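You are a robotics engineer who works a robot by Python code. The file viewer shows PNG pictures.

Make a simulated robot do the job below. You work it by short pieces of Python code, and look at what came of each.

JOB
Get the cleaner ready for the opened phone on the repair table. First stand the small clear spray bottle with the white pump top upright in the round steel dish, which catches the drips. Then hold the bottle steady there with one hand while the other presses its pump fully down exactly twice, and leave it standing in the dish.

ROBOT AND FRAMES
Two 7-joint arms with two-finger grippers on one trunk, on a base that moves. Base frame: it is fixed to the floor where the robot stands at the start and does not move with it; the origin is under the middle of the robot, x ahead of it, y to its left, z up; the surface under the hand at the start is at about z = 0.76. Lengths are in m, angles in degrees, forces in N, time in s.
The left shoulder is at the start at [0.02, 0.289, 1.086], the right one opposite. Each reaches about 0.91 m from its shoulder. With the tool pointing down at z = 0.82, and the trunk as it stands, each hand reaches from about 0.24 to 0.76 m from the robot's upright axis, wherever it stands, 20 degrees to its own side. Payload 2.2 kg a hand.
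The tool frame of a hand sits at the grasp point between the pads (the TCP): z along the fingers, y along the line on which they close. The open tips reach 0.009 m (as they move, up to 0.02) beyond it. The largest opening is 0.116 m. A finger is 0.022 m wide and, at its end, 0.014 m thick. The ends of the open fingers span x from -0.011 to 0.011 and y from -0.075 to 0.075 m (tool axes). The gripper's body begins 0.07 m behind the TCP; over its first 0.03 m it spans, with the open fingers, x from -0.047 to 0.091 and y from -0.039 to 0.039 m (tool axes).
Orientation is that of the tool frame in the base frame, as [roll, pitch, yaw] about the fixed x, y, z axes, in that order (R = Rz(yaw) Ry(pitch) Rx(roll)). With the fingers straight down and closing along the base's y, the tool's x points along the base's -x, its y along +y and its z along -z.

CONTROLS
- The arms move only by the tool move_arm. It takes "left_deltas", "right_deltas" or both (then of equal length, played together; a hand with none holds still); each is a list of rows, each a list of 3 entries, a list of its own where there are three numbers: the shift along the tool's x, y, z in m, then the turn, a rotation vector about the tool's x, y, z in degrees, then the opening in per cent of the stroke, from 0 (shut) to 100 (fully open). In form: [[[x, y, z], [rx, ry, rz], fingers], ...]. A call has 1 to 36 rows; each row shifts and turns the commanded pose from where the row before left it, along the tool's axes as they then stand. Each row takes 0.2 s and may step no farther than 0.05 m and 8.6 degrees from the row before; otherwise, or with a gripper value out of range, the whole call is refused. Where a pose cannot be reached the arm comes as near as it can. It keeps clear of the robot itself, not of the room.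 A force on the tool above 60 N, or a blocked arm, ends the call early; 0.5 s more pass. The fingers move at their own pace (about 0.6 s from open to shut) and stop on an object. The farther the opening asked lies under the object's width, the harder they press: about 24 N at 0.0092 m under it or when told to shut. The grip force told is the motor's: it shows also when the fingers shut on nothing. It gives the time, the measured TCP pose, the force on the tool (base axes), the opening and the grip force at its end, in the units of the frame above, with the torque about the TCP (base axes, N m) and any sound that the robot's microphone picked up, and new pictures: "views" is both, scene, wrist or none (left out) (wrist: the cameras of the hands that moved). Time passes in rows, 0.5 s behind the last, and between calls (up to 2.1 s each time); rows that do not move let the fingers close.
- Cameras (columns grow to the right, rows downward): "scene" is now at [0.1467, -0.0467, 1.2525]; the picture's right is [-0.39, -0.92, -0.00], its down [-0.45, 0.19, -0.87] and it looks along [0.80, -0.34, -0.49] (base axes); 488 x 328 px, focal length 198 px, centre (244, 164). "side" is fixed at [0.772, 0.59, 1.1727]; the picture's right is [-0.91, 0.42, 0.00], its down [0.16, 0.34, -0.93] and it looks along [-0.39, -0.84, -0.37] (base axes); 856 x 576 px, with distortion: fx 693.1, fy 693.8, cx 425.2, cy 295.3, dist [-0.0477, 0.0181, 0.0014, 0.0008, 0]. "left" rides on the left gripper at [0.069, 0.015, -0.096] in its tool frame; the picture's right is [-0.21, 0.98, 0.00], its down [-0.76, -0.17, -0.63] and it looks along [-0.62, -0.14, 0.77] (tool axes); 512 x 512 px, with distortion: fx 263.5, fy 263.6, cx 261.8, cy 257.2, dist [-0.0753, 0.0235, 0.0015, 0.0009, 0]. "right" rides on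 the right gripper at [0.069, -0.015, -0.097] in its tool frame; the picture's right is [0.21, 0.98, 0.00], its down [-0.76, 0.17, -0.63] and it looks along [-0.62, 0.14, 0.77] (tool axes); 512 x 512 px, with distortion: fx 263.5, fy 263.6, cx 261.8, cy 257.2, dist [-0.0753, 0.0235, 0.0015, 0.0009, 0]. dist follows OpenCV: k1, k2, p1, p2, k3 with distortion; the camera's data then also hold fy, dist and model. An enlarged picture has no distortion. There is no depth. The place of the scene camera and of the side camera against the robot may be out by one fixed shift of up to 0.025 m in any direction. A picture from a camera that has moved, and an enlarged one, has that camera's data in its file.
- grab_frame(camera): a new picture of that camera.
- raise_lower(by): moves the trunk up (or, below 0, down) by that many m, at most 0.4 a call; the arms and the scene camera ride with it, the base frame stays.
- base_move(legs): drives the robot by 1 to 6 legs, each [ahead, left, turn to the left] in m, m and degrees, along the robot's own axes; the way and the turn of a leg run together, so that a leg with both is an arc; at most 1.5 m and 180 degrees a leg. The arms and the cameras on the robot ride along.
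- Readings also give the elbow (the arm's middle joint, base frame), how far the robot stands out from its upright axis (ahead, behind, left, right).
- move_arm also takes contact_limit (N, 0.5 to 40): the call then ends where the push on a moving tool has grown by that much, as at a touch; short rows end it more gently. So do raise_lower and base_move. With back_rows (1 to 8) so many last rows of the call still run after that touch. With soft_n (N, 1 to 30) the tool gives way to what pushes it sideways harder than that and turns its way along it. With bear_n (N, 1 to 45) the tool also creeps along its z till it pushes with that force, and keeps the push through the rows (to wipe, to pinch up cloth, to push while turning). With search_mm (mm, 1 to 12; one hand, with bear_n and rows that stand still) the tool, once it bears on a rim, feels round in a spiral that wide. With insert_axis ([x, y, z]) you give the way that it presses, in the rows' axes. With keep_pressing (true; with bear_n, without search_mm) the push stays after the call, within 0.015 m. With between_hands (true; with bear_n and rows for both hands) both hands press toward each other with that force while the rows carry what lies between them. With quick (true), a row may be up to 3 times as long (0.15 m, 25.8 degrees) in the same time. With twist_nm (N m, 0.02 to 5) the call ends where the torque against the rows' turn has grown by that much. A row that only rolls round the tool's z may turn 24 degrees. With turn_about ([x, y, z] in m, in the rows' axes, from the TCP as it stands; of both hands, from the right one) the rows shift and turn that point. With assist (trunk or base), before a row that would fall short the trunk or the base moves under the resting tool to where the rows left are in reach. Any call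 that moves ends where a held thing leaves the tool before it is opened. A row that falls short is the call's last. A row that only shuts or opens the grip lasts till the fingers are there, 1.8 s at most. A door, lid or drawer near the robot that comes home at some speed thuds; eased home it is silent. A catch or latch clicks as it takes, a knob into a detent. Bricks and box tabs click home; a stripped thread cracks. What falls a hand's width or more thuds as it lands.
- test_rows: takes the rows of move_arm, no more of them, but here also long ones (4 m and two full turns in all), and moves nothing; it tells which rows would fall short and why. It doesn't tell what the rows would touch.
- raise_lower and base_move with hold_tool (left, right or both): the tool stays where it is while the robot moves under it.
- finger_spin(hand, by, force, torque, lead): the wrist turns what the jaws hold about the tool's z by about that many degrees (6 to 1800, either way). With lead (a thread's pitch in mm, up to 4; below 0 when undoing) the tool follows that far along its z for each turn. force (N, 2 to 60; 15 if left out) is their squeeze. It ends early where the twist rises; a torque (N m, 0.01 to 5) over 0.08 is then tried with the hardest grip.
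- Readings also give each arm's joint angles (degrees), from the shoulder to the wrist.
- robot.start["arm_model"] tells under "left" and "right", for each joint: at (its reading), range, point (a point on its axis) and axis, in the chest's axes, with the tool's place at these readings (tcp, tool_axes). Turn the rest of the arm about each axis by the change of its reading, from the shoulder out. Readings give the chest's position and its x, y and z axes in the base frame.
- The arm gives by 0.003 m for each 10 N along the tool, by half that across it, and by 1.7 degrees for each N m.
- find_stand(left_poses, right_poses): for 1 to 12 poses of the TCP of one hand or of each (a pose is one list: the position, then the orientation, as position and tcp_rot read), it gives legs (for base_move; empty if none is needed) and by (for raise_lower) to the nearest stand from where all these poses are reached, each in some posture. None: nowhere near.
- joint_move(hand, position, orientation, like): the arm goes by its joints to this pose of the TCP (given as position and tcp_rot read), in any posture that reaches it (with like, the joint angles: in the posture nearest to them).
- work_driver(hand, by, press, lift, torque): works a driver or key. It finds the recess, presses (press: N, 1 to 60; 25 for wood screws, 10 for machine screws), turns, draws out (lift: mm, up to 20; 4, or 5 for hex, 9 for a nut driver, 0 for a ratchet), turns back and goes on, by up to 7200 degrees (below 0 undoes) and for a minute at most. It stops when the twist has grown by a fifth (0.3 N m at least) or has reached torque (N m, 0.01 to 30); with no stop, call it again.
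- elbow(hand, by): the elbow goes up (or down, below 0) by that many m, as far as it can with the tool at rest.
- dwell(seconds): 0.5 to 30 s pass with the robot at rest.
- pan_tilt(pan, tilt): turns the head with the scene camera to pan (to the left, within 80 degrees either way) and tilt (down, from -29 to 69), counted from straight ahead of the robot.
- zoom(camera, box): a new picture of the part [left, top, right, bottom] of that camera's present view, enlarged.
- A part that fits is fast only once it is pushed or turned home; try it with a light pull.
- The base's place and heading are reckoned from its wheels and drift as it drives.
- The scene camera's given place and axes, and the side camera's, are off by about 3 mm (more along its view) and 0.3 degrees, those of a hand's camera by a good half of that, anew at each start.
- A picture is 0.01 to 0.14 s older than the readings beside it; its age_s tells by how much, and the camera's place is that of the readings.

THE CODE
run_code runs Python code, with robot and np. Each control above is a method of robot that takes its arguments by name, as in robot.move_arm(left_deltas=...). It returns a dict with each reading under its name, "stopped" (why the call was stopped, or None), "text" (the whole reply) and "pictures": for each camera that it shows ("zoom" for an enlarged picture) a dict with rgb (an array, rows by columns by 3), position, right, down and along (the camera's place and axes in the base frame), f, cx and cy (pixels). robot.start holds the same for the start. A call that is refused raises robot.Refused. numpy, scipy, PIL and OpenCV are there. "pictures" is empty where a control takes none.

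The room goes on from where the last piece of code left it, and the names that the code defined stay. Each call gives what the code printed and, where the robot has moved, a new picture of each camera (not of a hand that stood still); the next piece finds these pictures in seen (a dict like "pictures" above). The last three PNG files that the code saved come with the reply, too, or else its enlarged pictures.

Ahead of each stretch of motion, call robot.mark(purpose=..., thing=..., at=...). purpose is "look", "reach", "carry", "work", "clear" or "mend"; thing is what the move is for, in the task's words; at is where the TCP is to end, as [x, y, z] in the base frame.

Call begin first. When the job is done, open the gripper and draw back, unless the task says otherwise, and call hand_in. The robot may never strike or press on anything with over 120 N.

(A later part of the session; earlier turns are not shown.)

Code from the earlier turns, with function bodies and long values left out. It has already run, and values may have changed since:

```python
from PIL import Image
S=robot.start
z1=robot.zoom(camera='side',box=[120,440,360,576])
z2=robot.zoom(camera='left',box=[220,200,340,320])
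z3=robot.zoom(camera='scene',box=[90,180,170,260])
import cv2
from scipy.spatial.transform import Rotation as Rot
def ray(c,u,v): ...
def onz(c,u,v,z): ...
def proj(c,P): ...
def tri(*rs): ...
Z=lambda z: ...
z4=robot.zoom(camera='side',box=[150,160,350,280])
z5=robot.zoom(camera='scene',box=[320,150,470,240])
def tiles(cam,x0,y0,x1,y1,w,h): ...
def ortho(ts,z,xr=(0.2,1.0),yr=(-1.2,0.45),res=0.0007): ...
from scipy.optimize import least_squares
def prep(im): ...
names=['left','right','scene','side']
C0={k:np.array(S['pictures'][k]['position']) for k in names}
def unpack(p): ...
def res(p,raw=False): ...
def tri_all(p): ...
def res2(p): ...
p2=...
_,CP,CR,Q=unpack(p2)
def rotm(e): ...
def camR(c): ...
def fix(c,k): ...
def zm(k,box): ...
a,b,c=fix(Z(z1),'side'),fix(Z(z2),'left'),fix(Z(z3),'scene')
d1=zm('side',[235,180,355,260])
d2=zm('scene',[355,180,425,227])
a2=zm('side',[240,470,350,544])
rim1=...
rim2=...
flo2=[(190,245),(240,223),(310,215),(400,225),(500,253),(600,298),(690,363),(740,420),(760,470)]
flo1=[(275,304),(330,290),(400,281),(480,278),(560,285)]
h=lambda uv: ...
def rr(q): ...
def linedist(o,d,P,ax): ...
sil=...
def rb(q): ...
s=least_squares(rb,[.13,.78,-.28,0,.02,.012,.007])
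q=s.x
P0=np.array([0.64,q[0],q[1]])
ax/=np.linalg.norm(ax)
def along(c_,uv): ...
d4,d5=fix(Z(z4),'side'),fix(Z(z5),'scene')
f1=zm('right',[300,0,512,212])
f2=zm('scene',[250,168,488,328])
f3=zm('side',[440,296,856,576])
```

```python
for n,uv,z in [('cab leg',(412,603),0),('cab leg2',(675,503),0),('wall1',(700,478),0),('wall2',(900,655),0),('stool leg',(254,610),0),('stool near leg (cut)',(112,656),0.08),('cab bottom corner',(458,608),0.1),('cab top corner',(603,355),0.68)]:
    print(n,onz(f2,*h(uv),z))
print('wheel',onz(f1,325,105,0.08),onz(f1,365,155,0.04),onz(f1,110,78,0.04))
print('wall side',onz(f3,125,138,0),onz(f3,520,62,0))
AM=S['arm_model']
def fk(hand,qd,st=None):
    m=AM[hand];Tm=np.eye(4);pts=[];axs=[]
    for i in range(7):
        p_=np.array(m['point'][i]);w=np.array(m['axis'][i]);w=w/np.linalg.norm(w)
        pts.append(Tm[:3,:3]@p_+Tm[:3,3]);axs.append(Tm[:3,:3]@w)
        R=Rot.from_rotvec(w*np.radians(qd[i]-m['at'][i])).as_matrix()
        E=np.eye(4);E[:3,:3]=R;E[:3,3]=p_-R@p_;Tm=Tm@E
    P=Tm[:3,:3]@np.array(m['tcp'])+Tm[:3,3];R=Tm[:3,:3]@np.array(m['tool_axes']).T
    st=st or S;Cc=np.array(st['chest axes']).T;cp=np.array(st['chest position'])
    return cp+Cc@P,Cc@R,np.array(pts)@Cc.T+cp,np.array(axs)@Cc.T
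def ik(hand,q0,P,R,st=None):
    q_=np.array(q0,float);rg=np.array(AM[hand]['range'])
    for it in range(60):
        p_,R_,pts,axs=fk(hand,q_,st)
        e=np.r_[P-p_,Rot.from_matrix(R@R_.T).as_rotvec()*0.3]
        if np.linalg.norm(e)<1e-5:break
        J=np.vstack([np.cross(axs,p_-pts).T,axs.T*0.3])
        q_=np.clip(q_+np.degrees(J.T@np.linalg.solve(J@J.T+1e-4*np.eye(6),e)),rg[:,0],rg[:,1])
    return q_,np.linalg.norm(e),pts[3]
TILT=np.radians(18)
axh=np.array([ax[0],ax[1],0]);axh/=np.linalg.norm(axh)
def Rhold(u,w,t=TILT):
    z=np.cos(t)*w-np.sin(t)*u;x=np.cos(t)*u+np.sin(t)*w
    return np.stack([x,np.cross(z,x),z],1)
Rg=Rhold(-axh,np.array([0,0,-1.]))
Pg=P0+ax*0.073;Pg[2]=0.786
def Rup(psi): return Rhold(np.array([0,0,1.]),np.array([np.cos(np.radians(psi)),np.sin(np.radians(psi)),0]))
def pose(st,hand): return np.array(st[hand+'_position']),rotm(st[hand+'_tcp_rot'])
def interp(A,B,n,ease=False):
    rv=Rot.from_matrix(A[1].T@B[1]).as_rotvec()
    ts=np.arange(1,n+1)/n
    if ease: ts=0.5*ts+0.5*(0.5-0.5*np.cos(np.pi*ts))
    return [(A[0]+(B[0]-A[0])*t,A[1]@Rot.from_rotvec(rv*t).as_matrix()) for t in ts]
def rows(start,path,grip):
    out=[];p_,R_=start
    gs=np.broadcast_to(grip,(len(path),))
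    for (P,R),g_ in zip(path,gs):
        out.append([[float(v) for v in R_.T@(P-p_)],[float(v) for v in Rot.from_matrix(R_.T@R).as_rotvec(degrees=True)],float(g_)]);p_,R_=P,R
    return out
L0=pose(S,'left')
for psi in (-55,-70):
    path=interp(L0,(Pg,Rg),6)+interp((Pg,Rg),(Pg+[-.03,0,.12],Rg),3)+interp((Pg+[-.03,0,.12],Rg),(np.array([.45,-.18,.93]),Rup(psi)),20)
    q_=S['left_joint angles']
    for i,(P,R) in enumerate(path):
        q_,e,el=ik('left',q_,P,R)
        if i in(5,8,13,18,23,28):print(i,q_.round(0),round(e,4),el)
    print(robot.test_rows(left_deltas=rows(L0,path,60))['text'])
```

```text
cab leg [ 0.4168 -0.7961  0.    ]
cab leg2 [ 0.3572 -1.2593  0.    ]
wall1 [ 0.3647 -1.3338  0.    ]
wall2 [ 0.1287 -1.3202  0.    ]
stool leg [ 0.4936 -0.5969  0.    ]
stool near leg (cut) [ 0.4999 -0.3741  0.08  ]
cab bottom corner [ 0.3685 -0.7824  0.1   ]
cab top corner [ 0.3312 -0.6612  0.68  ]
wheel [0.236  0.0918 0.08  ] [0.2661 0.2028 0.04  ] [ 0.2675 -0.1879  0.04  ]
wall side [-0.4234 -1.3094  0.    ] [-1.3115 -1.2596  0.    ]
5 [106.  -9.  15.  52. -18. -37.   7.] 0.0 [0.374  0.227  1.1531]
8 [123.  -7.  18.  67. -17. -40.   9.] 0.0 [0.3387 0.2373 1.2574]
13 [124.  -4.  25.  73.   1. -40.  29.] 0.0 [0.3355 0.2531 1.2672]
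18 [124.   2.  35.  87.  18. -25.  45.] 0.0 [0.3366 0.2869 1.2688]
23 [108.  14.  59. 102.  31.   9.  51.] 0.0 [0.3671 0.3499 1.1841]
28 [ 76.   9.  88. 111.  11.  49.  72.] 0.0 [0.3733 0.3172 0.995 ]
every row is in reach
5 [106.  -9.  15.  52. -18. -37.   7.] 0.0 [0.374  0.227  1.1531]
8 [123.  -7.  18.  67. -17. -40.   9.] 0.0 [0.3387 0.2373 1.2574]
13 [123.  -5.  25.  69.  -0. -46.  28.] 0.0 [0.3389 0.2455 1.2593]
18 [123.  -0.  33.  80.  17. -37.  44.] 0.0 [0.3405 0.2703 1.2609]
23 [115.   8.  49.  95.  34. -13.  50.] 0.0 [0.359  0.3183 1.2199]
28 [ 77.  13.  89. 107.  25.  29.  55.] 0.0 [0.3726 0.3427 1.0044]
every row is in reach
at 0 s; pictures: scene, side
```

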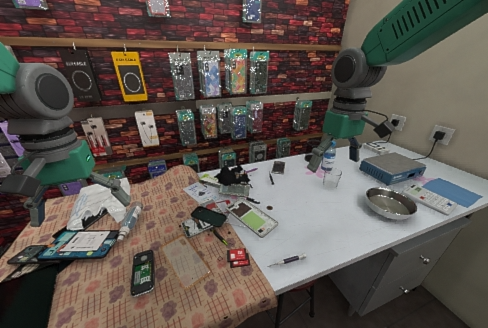

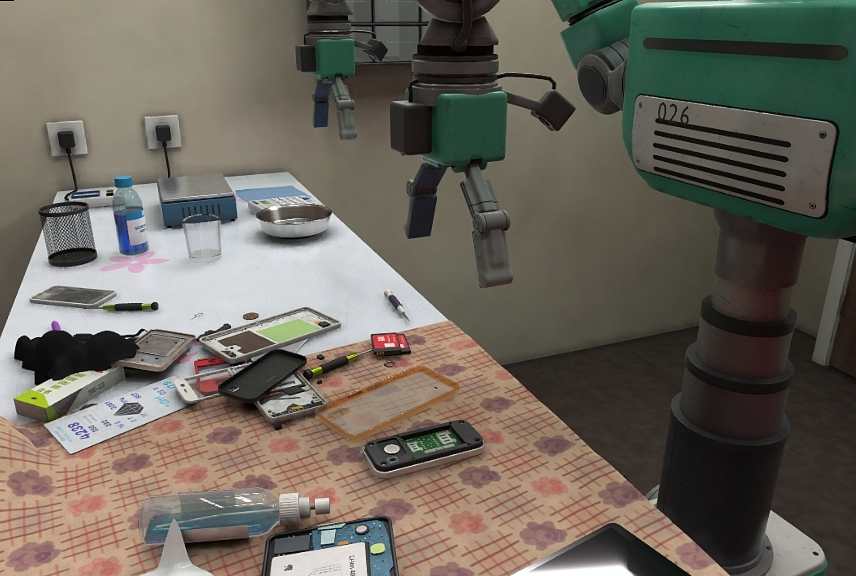

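```python
Pg=P0+ax*0.072;Pg[2]=0.786
pre=(Pg-Rg[:,2]*0.055,Rg)
robot.mark(purpose='reach',thing='spray bottle',at=[float(v) for v in Pg])
r=robot.move_arm(left_deltas=rows(L0,interp(L0,pre,9,True),np.linspace(95,53,9)),views='both')
print(r['text']);print(pre[0],Rot.from_matrix(Rg).as_euler('xyz',degrees=True))
def draw(c_,pts,col=(255,0,0),im=None):
    im=c_['rgb'].copy() if im is None else im
    for u,v in proj(c_,pts): cv2.circle(im,(int(round(u)),int(round(v))),2,col,-1)
    return im
cl=zm('left',[106,40,456,390])
lat=np.array([-axh[1],axh[0],0])
pts=[P0+ax*s_+lat*k*0.0197 for s_ in np.linspace(0.056,0.152,8) for k in(-1,1)]+[P0+ax*s_ for s_ in np.linspace(0,.152,12)]
im=draw(cl,pts);p_,R_=pose(r,'left')
im=draw(cl,[p_+R_@[x,y,0.055+0.018] for x in(-.011,.011) for y in(-.045,-.031,.031,.045)],(0,255,0),im)
Image.fromarray(im).resize((900,900),Image.BICUBIC).save('g.png')
```

```text
time: 3.0
left_position: [0.6899, 0.1157, 0.8387]
left_tcp_rot: [-179.9, 17.9, 163.6]
left_ft_force: [-0.6, 0.0, -0.4]
left_wrist_torque: [0.0, 0.0, -0.03]
left_finger_gap: 0.0596
left_finger_force: 0.1
left_joint angles: [116.4, -6.8, 16.0, 64.7, -17.0, -34.7, 7.5]
left_elbow: [0.3525, 0.2376, 1.2203]
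right_position: [0.4499, -0.414, 1.0113]
right_tcp_rot: [179.9, 0.0, -179.9]
right_ft_force: [-1.0, 0.3, 0.2]
right_wrist_torque: [-0.04, -0.02, 0.01]
right_finger_gap: 0.1144
right_finger_force: 0.1
right_joint angles: [161.3, 17.7, -5.7, 107.9, -18.7, -52.4, 0.2]
right_elbow: [0.1585, -0.4054, 1.4038]
left joints allow a turn about the tool's z of: [200.0, -140.0]
trunk travel left (down, up): [-0.229, 0.261]
robot x, y, heading: [-0.0013, -0.0011, -0.1]
stands out: [0.718, 0.274, 0.35, 0.488]
chest position: [0.0053, -0.0015, 1.0852]
chest axes: [[1.0, 0.0, -0.0043], [0.0, 1.0, 0.0018], [0.0043, -0.0018, 1.0]]
head pan, tilt: [-23.2, 28.8]
[0.6928 0.1151 0.8383] [180.      18.     163.7653]
at 3 s; pictures: scene, left, side, g.png
```

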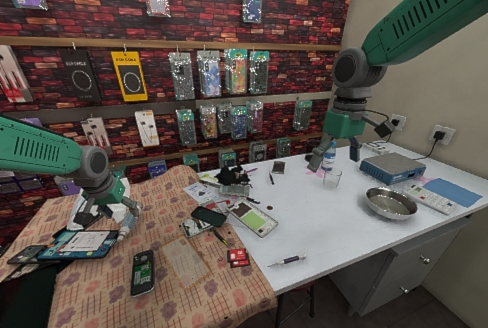

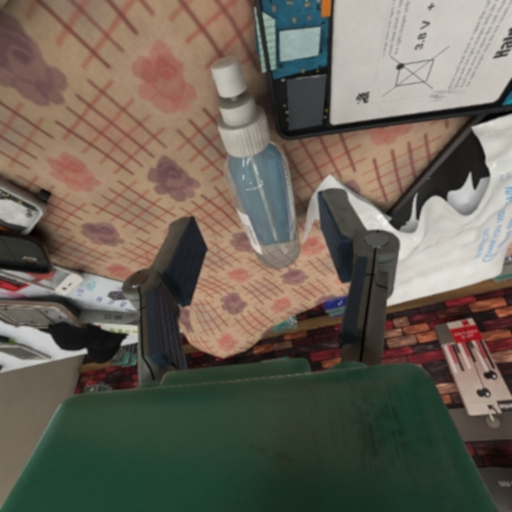

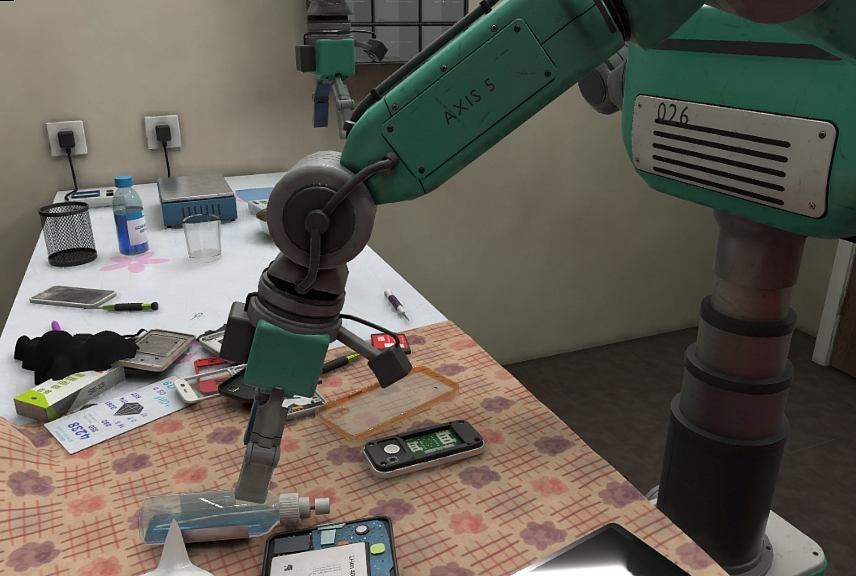

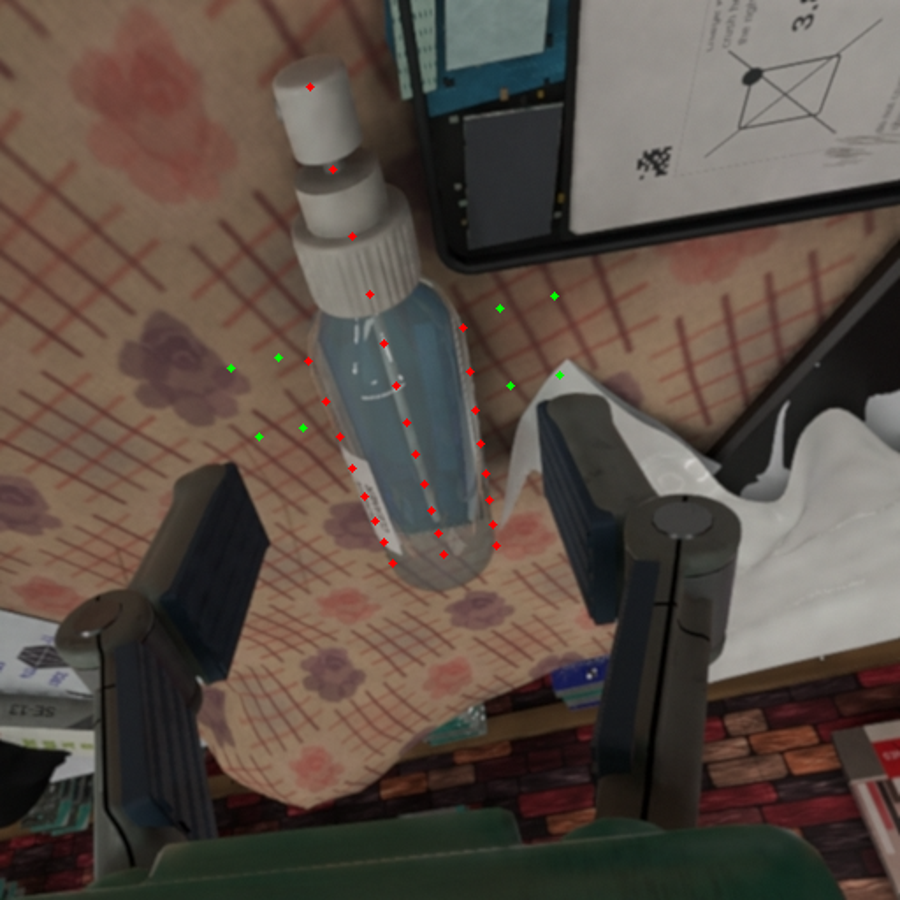

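```python
Pg=P0+ax*0.0695;Pg[2]=0.7862
cur=pose(r,'left')
robot.mark(purpose='reach',thing='spray bottle',at=[float(v) for v in Pg])
r=robot.move_arm(left_deltas=rows(cur,interp(cur,(Pg,Rg),5),52),contact_limit=8)
def brief(r,hands=('left',)):
    print('t',r['time'],'stopped',r['stopped'],[l for l in r['text'].split('\n') if 'sound' in l or 'heard' in l])
    for h_ in hands: print(h_,r[h_+'_position'],r[h_+'_tcp_rot'],'F',r[h_+'_ft_force'],'T',r[h_+'_wrist_torque'],'gap',r[h_+'_finger_gap'],r[h_+'_finger_force'])
brief(r);print(Pg)
if r['stopped'] is None and np.linalg.norm(np.array(r['left_position'])-Pg)<0.003:
    r=robot.move_arm(left_deltas=[[[0,0,0],[0,0,0],24],[[0,0,0],[0,0,0],24]],views='both')
    brief(r)
s1=zm('side',[120,420,350,576]);Image.fromarray(s1['rgb']).save('s1.png')
```

```text
t 5.7 stopped None []
left [0.7073, 0.1125, 0.7881] [-179.8, 17.9, 163.5] F [-0.8, 0.1, -0.7] T [0.01, 0.01, -0.04] gap 0.0596 0.0
[0.7067 0.1111 0.7862]
t 6.6 stopped None []
left [0.7078, 0.1126, 0.7873] [-179.9, 18.1, 163.8] F [-0.5, -0.2, 0.0] T [-0.02, -0.01, 0.01] gap 0.0364 22.9
at 7 s; pictures: scene, left, side, s1.png
```

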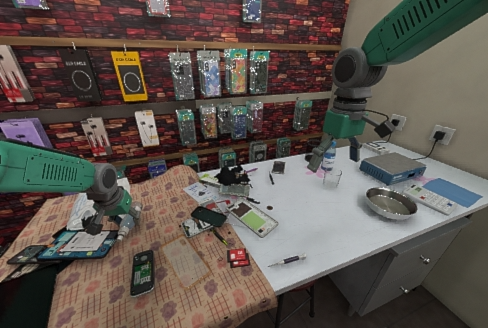

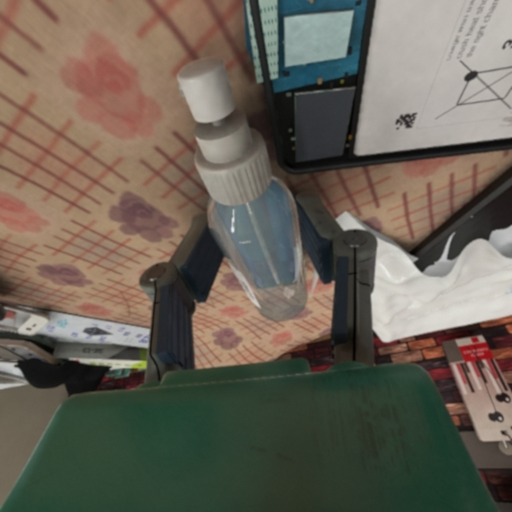

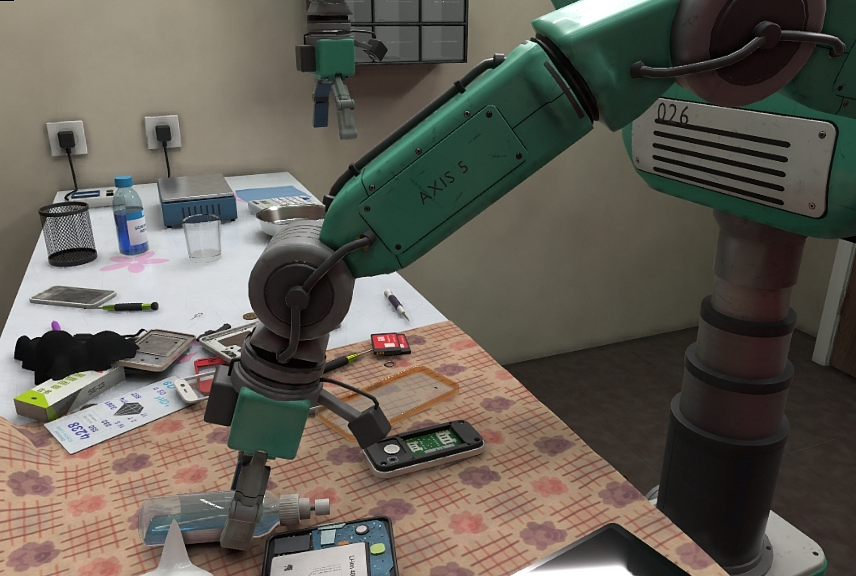

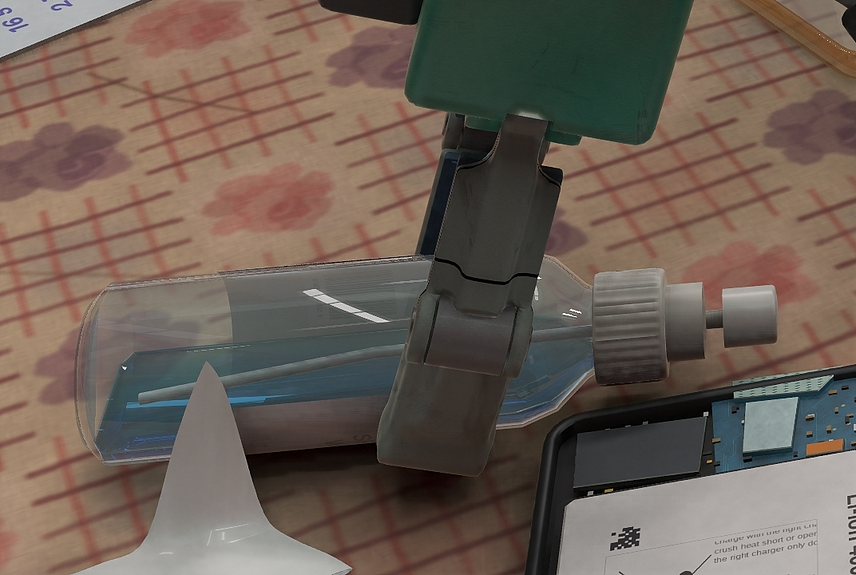

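```python
GRIP=24
cur=pose(r,'left');grasp=cur;pic_grasp=seen['left']
PSI=-55
Pc=np.array([0.44,-0.185,0.93]);Rc=Rup(PSI)
def bez(Ps,t):
    Ps=[np.array(p_,float) for p_ in Ps]
    while len(Ps)>1: Ps=[a_*(1-t)+b_*t for a_,b_ in zip(Ps[:-1],Ps[1:])]
    return Ps[0]
n=30
rv=Rot.from_matrix(cur[1].T@Rc).as_rotvec()
w=np.r_[0,0,0,.3,.6,np.ones(22),.8,.5,.25];tr=np.cumsum(w)/w.sum()
w=np.r_[.4,.7,np.ones(25),.8,.6,.3];tp=np.cumsum(w)/w.sum()
ctrl=[cur[0],cur[0]+[0,0,.2]-lat*0.025,np.array([0.52,-0.07,0.97]),Pc]
path=[(bez(ctrl,a_),cur[1]@Rot.from_rotvec(rv*b_).as_matrix()) for a_,b_ in zip(tp,tr)]
botT=cur[1].T@(P0+ax*0.152-cur[0])
print([round(float((P+R@botT)[2]),3) for P,R in path])
rw=rows(cur,path,GRIP)
print(max(np.linalg.norm(x[0]) for x in rw),max(np.linalg.norm(x[1]) for x in rw))
t=robot.test_rows(left_deltas=rw)['text'];print(t)
if t.startswith('every row is in reach'):
    robot.mark(purpose='carry',thing='spray bottle',at=[float(v) for v in Pc])
    r=robot.move_arm(left_deltas=rw,views='both');print(r['text'])
```

```text
[0.79, 0.805, 0.824, 0.84, 0.855, 0.867, 0.877, 0.885, 0.892, 0.897, 0.901, 0.903, 0.905, 0.905, 0.904, 0.902, 0.9, 0.897, 0.893, 0.889, 0.885, 0.88, 0.875, 0.87, 0.865, 0.86, 0.856, 0.852, 0.849, 0.848]
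0.01961686377086525 6.249974905877883
every row is in reach
time: 8.5
left_position: [0.6795, 0.0771, 0.8924]
left_tcp_rot: [-167.1, 11.6, -179.1]
left_ft_force: [-0.5, -0.1, 0.5]
left_wrist_torque: [0.02, -0.03, 0.02]
left_finger_gap: 0.0264
left_finger_force: 0.1
left_joint angles: [119.2, -6.0, 20.2, 61.3, -7.1, -44.3, 17.3]
left_elbow: [0.3515, 0.2387, 1.2388]
right_position: [0.45, -0.4141, 1.0112]
right_tcp_rot: [179.9, 0.0, -179.9]
right_ft_force: [-0.4, -0.2, 0.4]
right_wrist_torque: [0.0, 0.02, 0.0]
right_finger_gap: 0.1144
right_finger_force: 0.0
right_joint angles: [161.3, 17.7, -5.7, 107.9, -18.7, -52.4, 0.2]
right_elbow: [0.1583, -0.4005, 1.4058]
left joints allow a turn about the tool's z of: [210.0, -140.0]
trunk travel left (down, up): [-0.229, 0.261]
robot x, y, heading: [-0.0013, -0.0011, -0.1]
stands out: [0.709, 0.274, 0.35, 0.489]
chest position: [0.0054, -0.0017, 1.0852]
chest axes: [[1.0, 0.0, -0.0045], [0.0, 1.0, 0.0019], [0.0045, -0.0019, 1.0]]
head pan, tilt: [-23.2, 28.8]
heard: thud
stopped in row 8 (left hand): the held thing left the tool; the commanded pose is now the measured one
at 9 s; pictures: scene, left, side
```

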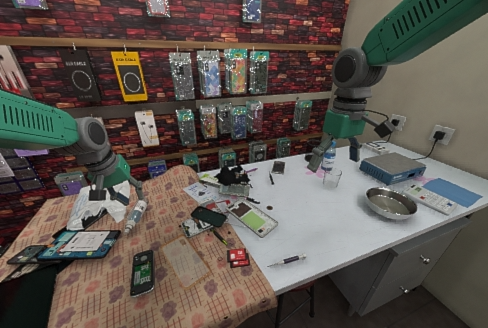

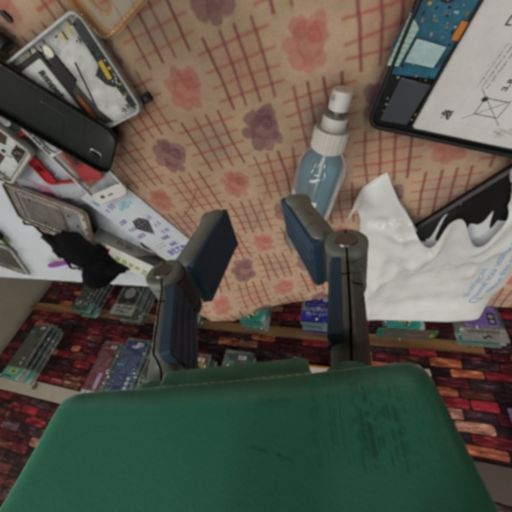

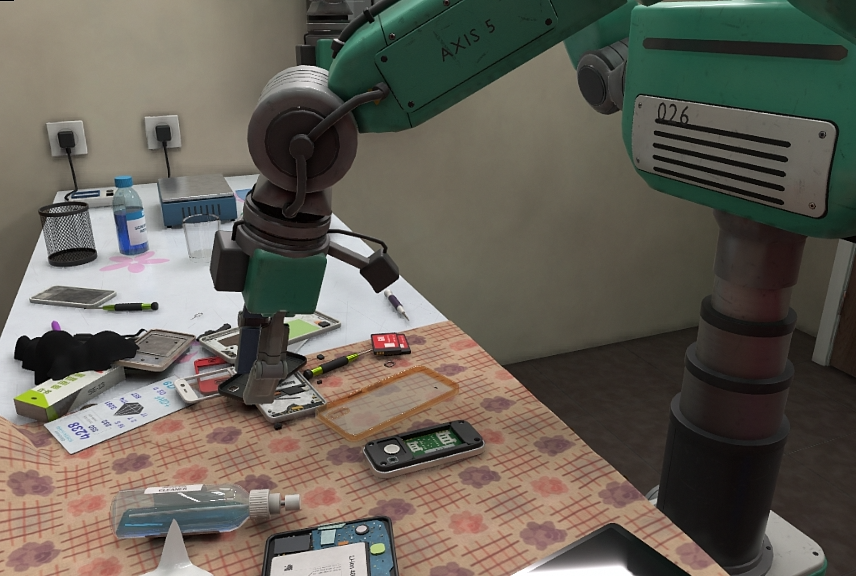

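```python
def onplane_tool(c_,uv,ps,axis,val):
    o,d=ray(c_,*uv);o=ps[1].T@(o-ps[0]);d=ps[1].T@d
    return o+d*(val-o[axis])/d[axis]
for uv in [(378,462),(483,476)]: print(onplane_tool(s1,uv,grasp,1,0.0182+0.014))
print('axis in tool',[grasp[1].T@(P0+ax*s_-grasp[0]) for s_ in (0.056,0.06,0.07,0.08,0.085)])
cur=pose(r,'left')
s2=zm('side',[190,300,340,420]);s3=zm('side',[95,440,315,576]);l2=zm('left',[130,70,410,350])
Image.fromarray(np.clip(255*(s2['rgb']/255.)**0.6,0,255).astype(np.uint8)).save('s2.png');Image.fromarray(s3['rgb']).save('s3.png')
Image.fromarray(np.clip(255*(l2['rgb']/255.)**0.7,0,255).astype(np.uint8)).resize((1024,1024),Image.BICUBIC).save('l2.png')
```

```text
[-0.0112  0.0322  0.0141]
[0.0114 0.0322 0.0139]
axis in tool [array([ 0.0154, -0.0017,  0.0017]), array([ 0.0116, -0.0017,  0.0029]), array([ 0.0021, -0.0017,  0.0059]), array([-0.0075, -0.0017,  0.009 ]), array([-0.0122, -0.0017,  0.0105])]
at 9 s; pictures: s2.png, s3.png, l2.png
```

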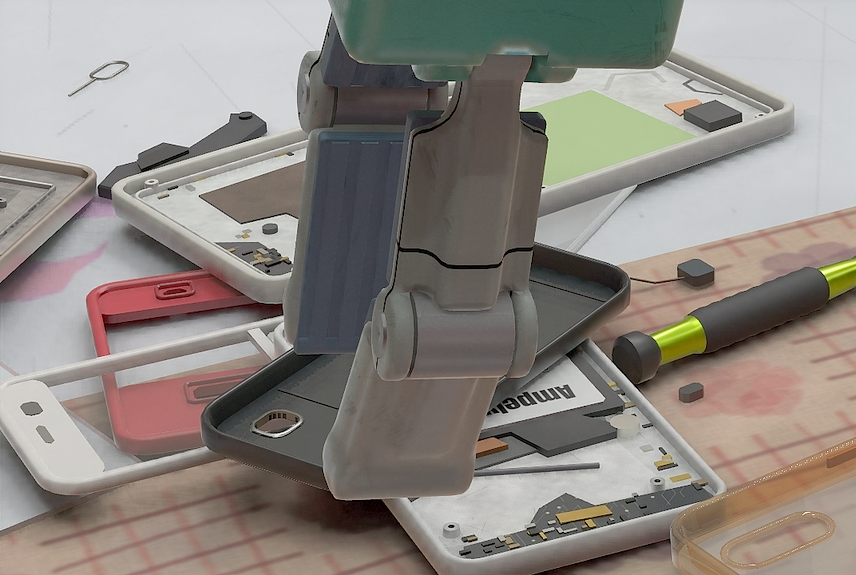

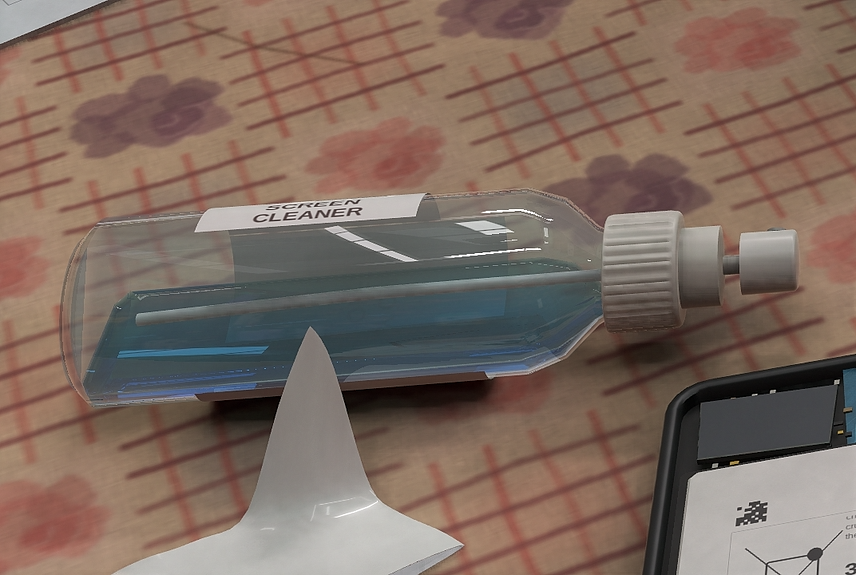

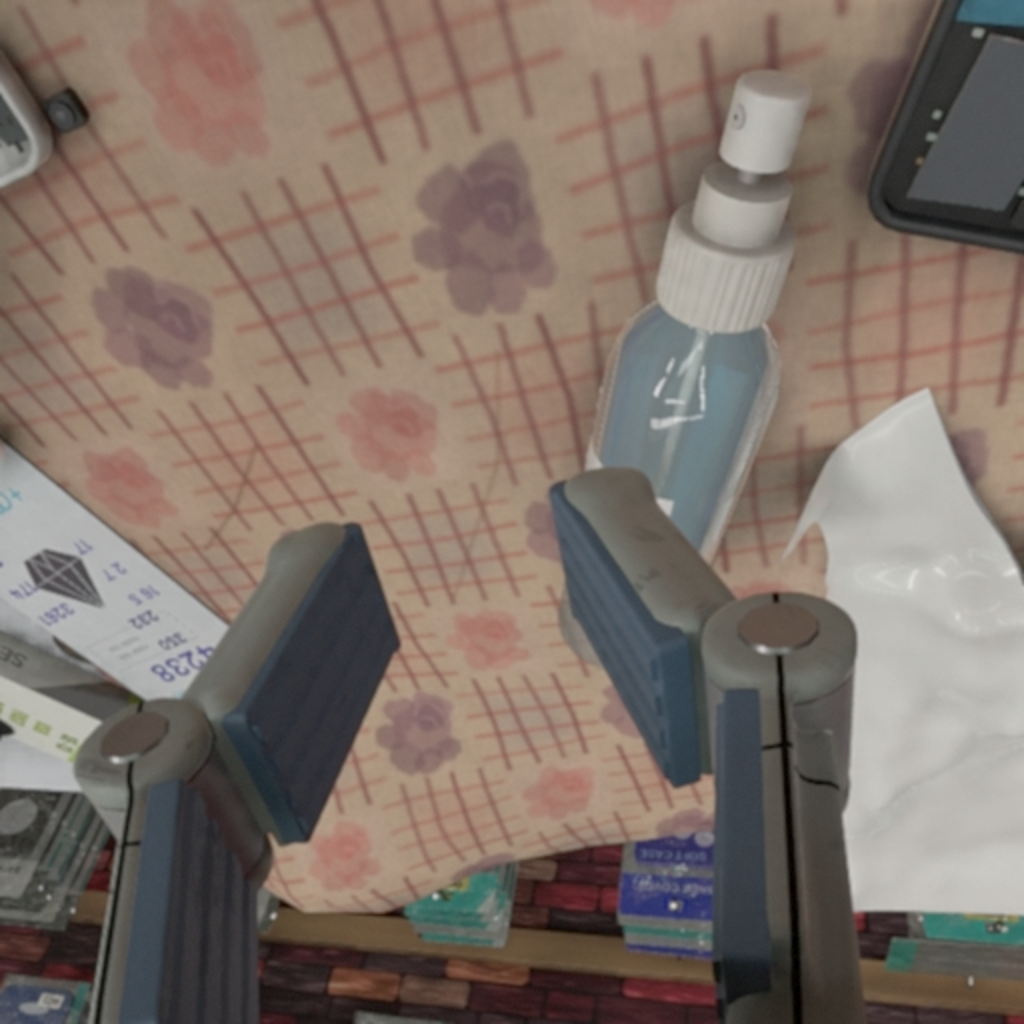

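```python
for uv in [(358,524),(399,645),(245,715),(308,838)]: print(onplane_tool(l2,h(uv),cur,1,-0.0132))
sil=[(s3,(120,217),0),(s3,(500,189),0),(s3,(130,405),0),(s3,(520,375),0),(l2,h((603,390)),0),(l2,h((778,390)),0),(l2,h((722,540)),0),
 (s3,(620,214),1),(s3,(670,211),1),(s3,(620,331),1),(s3,(675,326),1),(l2,h((663,250)),1),(l2,h((789,270)),1),
 (s3,(745,232),2),(s3,(790,229),2),(s3,(745,294),2),(s3,(790,291),2),(l2,h((722,145)),2),(l2,h((803,125)),2)]
s=least_squares(rb,[.12,.78,-.3,0,.02,.012,.007]);q=s.x;print(q,np.abs(s.fun).max())
P0=np.array([0.64,q[0],q[1]]);ax=np.array([1,q[2],q[3]]);ax/=np.linalg.norm(ax)
st=np.mean([along(s3,uv) for uv in [(796,230),(798,289)]]);print('top',st,'bottom',[along(s3,uv)-st for uv in [(80,238),(72,392)]])
P0=P0+ax*st   # now measured from the top of the pump
axh=np.array([ax[0],ax[1],0]);axh/=np.linalg.norm(axh);lat=np.array([-axh[1],axh[0],0])
print(P0,ax,np.degrees(np.arctan2(ax[1],ax[0])))
for n_,u1,u2 in [('tip',(310,327),(783,560)),('tip2',(464,545),(927,389)),('kink',(379,501),(835,450))]:
    p_,e=tri(ray(s3,*u1),ray(l2,*h(u2)));print(n_,p_,e,'s',(p_-P0)@axh,'lat',(p_-P0)@lat)
c2=zm('scene',[95,185,170,245]);Image.fromarray(draw(c2,[P0+ax*s_ for s_ in np.linspace(0,.153,6)])).resize((976,656),Image.BICUBIC).save('c2.png')
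```

```text
[ 0.0152 -0.0132  0.0128]
[-0.0055 -0.0132  0.0125]
[ 0.0271 -0.0132 -0.0403]
[ 0.0115 -0.0132 -0.0402]
[ 0.1228  0.7806 -0.3217  0.0033  0.0195  0.0125  0.0066] 0.00037546297458836836
top 0.021378451055361365 bottom [np.float64(0.15380214834895403), np.float64(0.1538806298740131)]
[0.6604 0.1163 0.7807] [ 0.9519 -0.3063  0.0031] -17.834303789963258
tip [0.7609 0.1176 0.7974] [0.0011188968018858107, 0.0011188968018856472] s 0.0953215937386164 lat 0.03208852649899676
tip2 [0.74   0.1516 0.7617] [0.0003787487844792631, 0.00037874878447931304] s 0.0649962048764964 lat 0.05799611583540994
kink [0.7546 0.1318 0.7625] [0.0004347079609184342, 0.0004347079609185691] s 0.08497444703619703 lat 0.0436223173821709
at 9 s; pictures: c2.png
```

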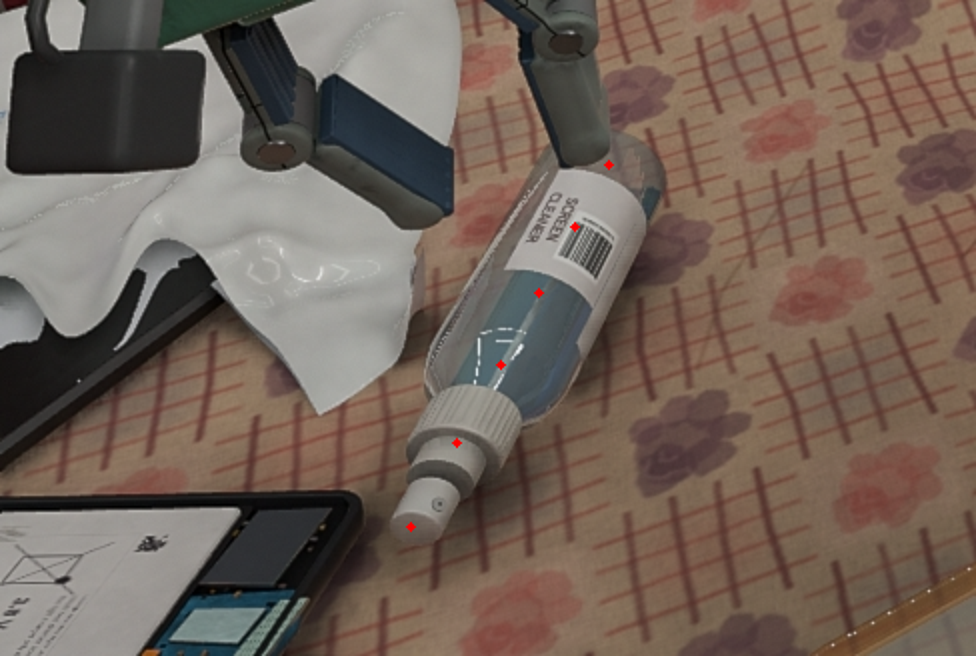

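```python
for nm,uv,x in [('L tip',(358,524),.0105),('L tip',(399,645),-.0105),('L heel',(245,715),.0105),('L heel',(308,838),-.0105),('R tip',(552,487),.0105),('R tip',(570,600),-.0105),('R heel',(660,650),.0105),('R heel',(672,782),-.0105),('L hinge',(135,735),.014),('R hinge',(778,630),.014)]:
    print(nm,onplane_tool(l2,h(uv),cur,0,x))
pg=fix(pic_grasp,'left')
im=np.clip(255*(pg['rgb'][150:350,120:400]/255.)**0.6,0,255).astype(np.uint8)
Image.fromarray(im).resize((1120,800),Image.BICUBIC).save('pg.png')
for uv in [(295,353),(352,350),(318,130),(400,133)]: print(onplane_tool(s2,uv,cur,1,-0.0132))
```

```text
L tip [ 0.0105 -0.0157  0.022 ]
L tip [-0.0105 -0.0152  0.0197]
L heel [ 0.0105 -0.0245 -0.0187]
L heel [-0.0105 -0.0242 -0.0191]
R tip [0.0105 0.0132 0.0216]
R tip [-0.0105  0.0126  0.0237]
R heel [ 0.0105  0.0225 -0.0197]
R heel [-0.0105  0.0221 -0.0188]
L hinge [ 0.014  -0.0348 -0.0235]
R hinge [ 0.014   0.0337 -0.0242]
[-0.0106 -0.0132  0.0139]
[-0.0006 -0.0132  0.0136]
[-0.0137 -0.0132 -0.034 ]
[ 0.0003 -0.0132 -0.0334]
at 9 s; pictures: pg.png
```

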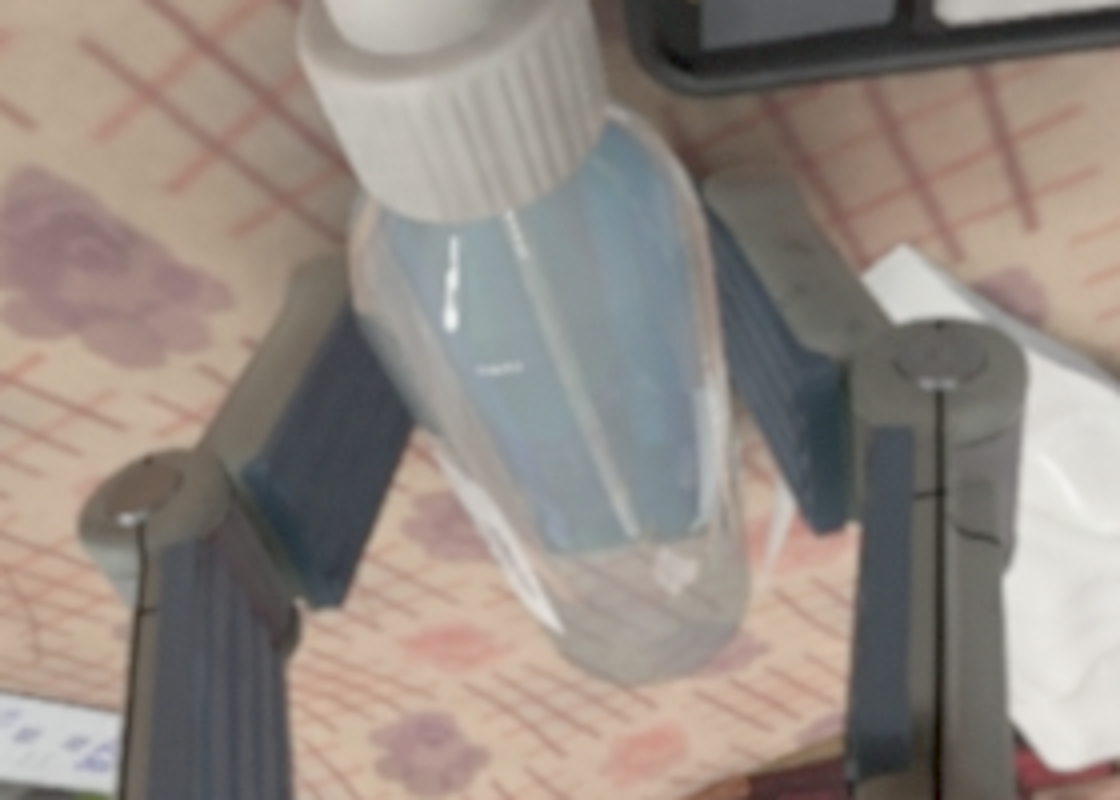

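```python
Rg=Rhold(-axh,np.array([0,0,-1.]))
Pg=P0+ax*0.079-lat*0.001;Pg[2]=0.7805
cur=pose(r,'left');pre=(Pg-Rg[:,2]*0.042,Rg)
robot.mark(purpose='mend',thing='spray bottle',at=[float(v) for v in Pg])
r=robot.move_arm(left_deltas=rows(cur,interp(cur,pre,6,True),47),views='both');brief(r);print(pre[0])
cl=zm('left',[106,40,456,390])
pts=[P0+ax*s_+lat*k*0.0197 for s_ in np.linspace(0.057,0.154,8) for k in(-1,1)]+[P0+ax*s_ for s_ in np.linspace(0,.152,12)]
im=draw(cl,pts);p_,R_=pose(r,'left')
im=draw(cl,[p_+R_@[x,y,0.042+0.015] for x in(-.011,.011) for y in(-.04,-.026,.026,.04)],(0,255,0),im)
Image.fromarray(im).resize((900,900),Image.BICUBIC).save('g.png')
```

```text
t 10.2 stopped None []
left [0.7226, 0.0948, 0.8191] [-179.8, 17.9, 162.1] F [-0.4, 0.1, 0.2] T [-0.03, -0.04, -0.04] gap 0.0537 0.1
[0.7229 0.0951 0.8204]
at 10 s; pictures: scene, left, side, g.png
```

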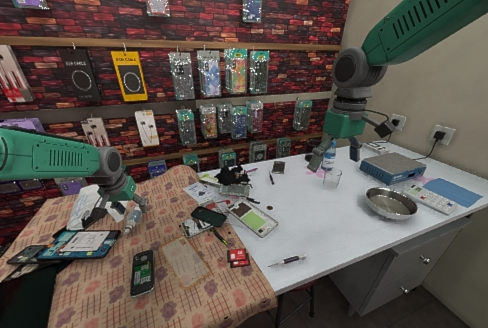

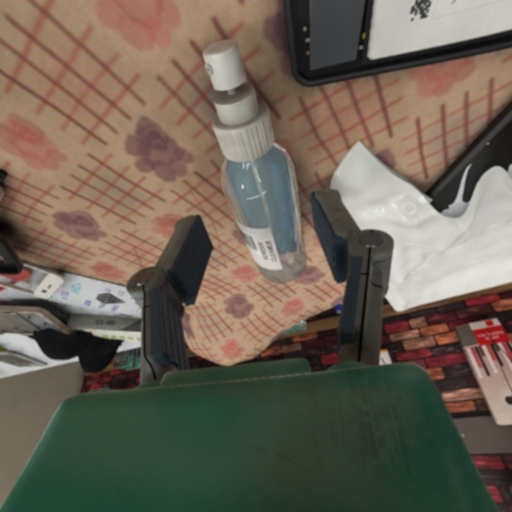

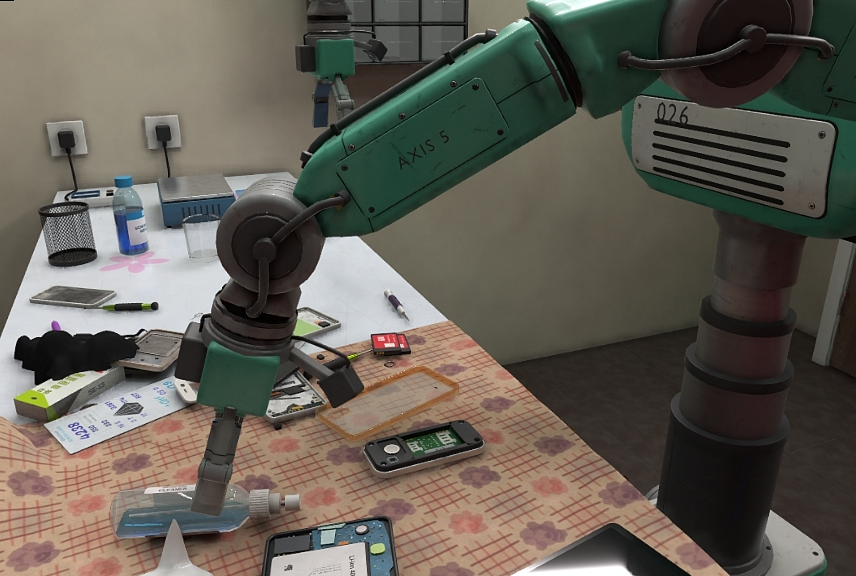

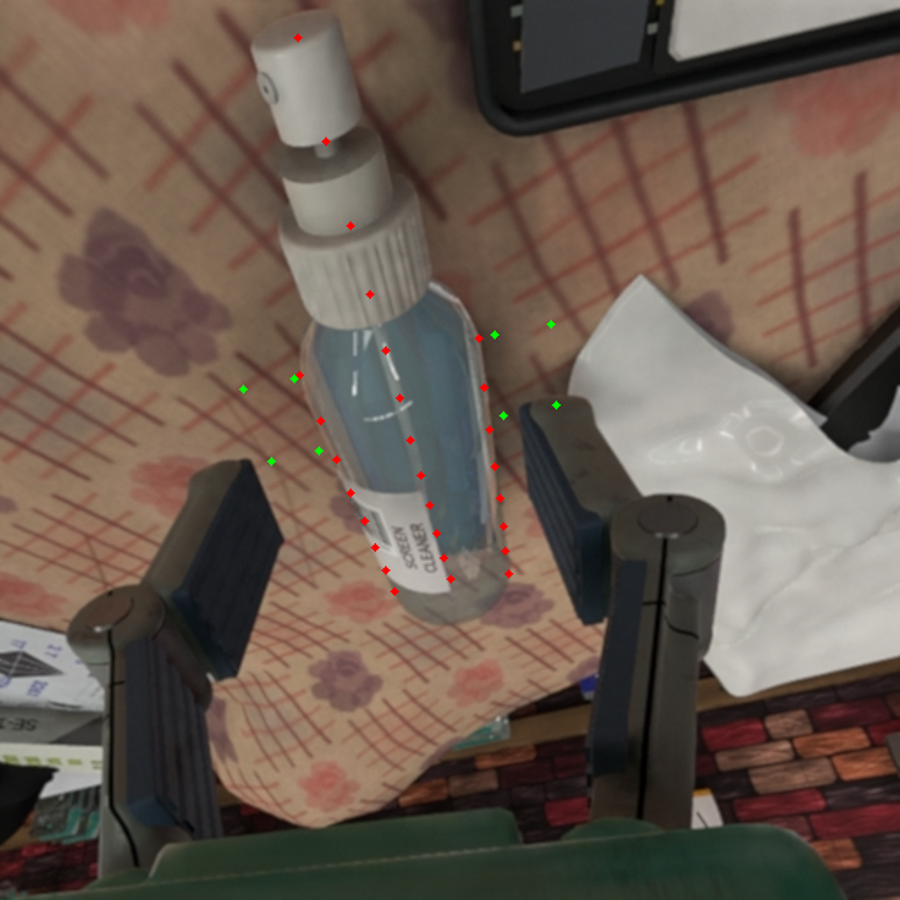

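```python
cur=pose(r,'left')
robot.mark(purpose='mend',thing='spray bottle',at=[float(v) for v in Pg])
r=robot.move_arm(left_deltas=rows(cur,interp(cur,(Pg,Rg),8,True),47),contact_limit=4,views='both');brief(r);print(Pg)
if r['stopped'] is None and np.linalg.norm(np.array(r['left_position'])-Pg)<0.003:
    r=robot.move_arm(left_deltas=[[[0,0,0],[0,0,0],0]]*3,views='both')
    brief(r)
s1=zm('side',[95,420,325,576]);Image.fromarray(s1['rgb']).save('s1.png')
```

```text
t 12.4 stopped None []
left [0.7357, 0.0903, 0.7828] [179.7, 17.9, 161.9] F [-0.5, 0.0, 0.9] T [-0.03, 0.05, -0.05] gap 0.0537 0.0
[0.7352 0.0911 0.7805]
t 13.8 stopped None []
left [0.7356, 0.0893, 0.7844] [180.0, 18.0, 162.6] F [-1.1, -1.6, 4.2] T [-0.02, -0.02, 0.0] gap 0.0343 23.4
at 14 s; pictures: scene, left, side, s1.png
```

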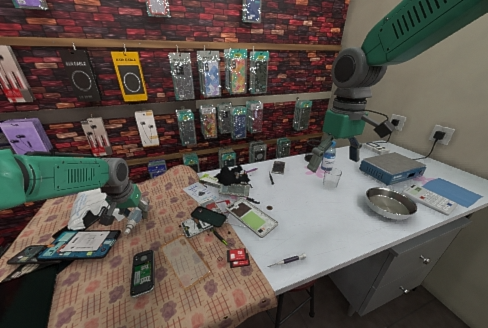

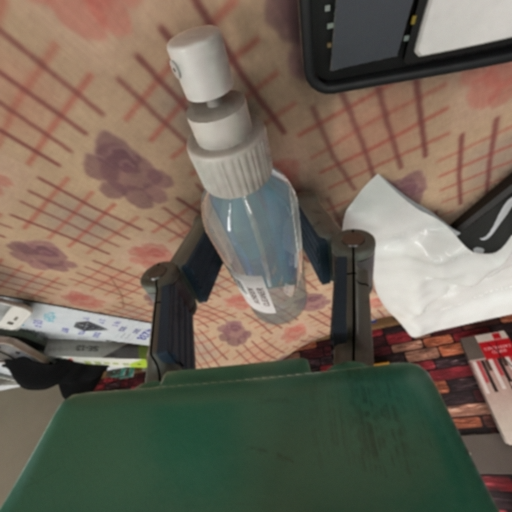

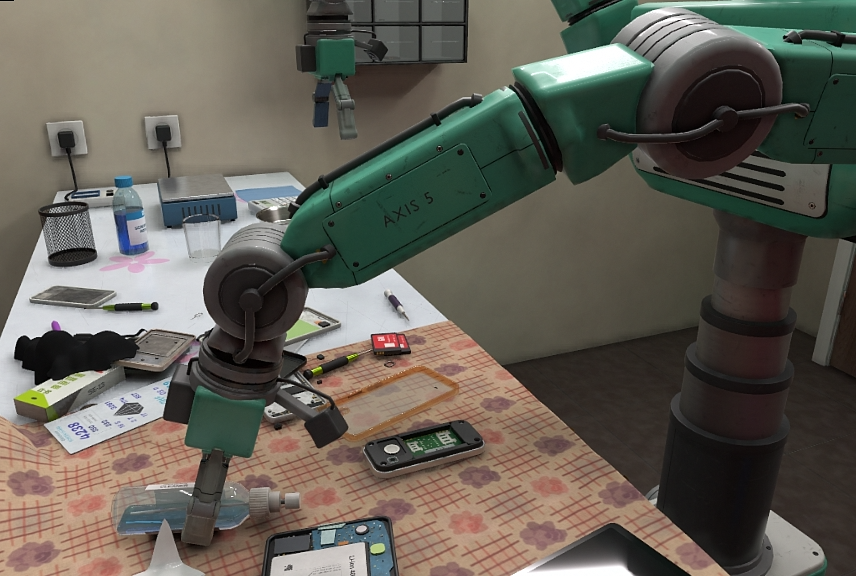

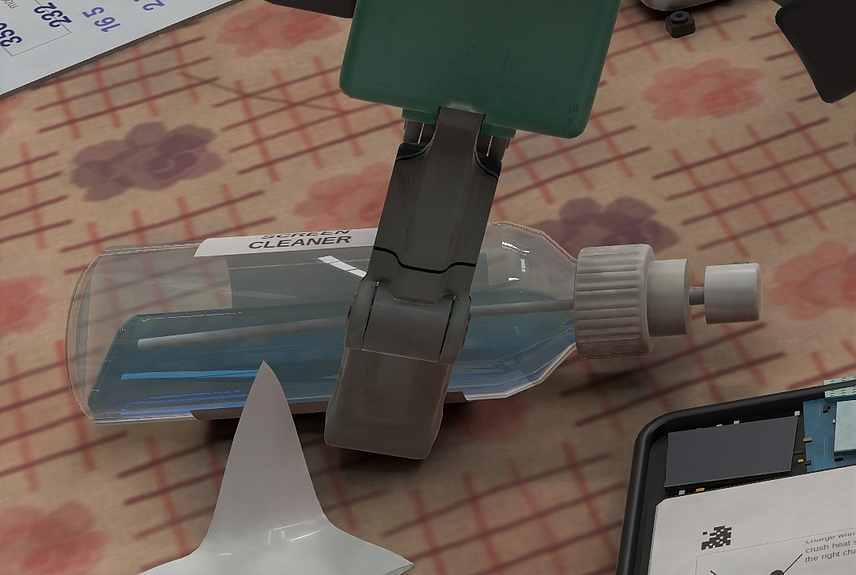

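```python
GRIP=0
cur=pose(r,'left');grasp=cur;pic_grasp=seen['left']
tg=(cur[0]+[0,0,0.032]-lat*0.003,cur[1])
robot.mark(purpose='carry',thing='spray bottle',at=[float(v) for v in Pc])
r=robot.move_arm(left_deltas=rows(cur,interp(cur,tg,5,True),GRIP),views='both');brief(r)
s1=zm('side',[95,400,325,556]);Image.fromarray(s1['rgb']).save('s1.png')
```

```text
t 15.1 stopped None []
left [0.7345, 0.0874, 0.8139] [179.9, 17.9, 162.6] F [-0.4, 0.9, -0.8] T [0.0, 0.02, 0.0] gap 0.0343 23.3
at 15 s; pictures: scene, left, side, s1.png
```

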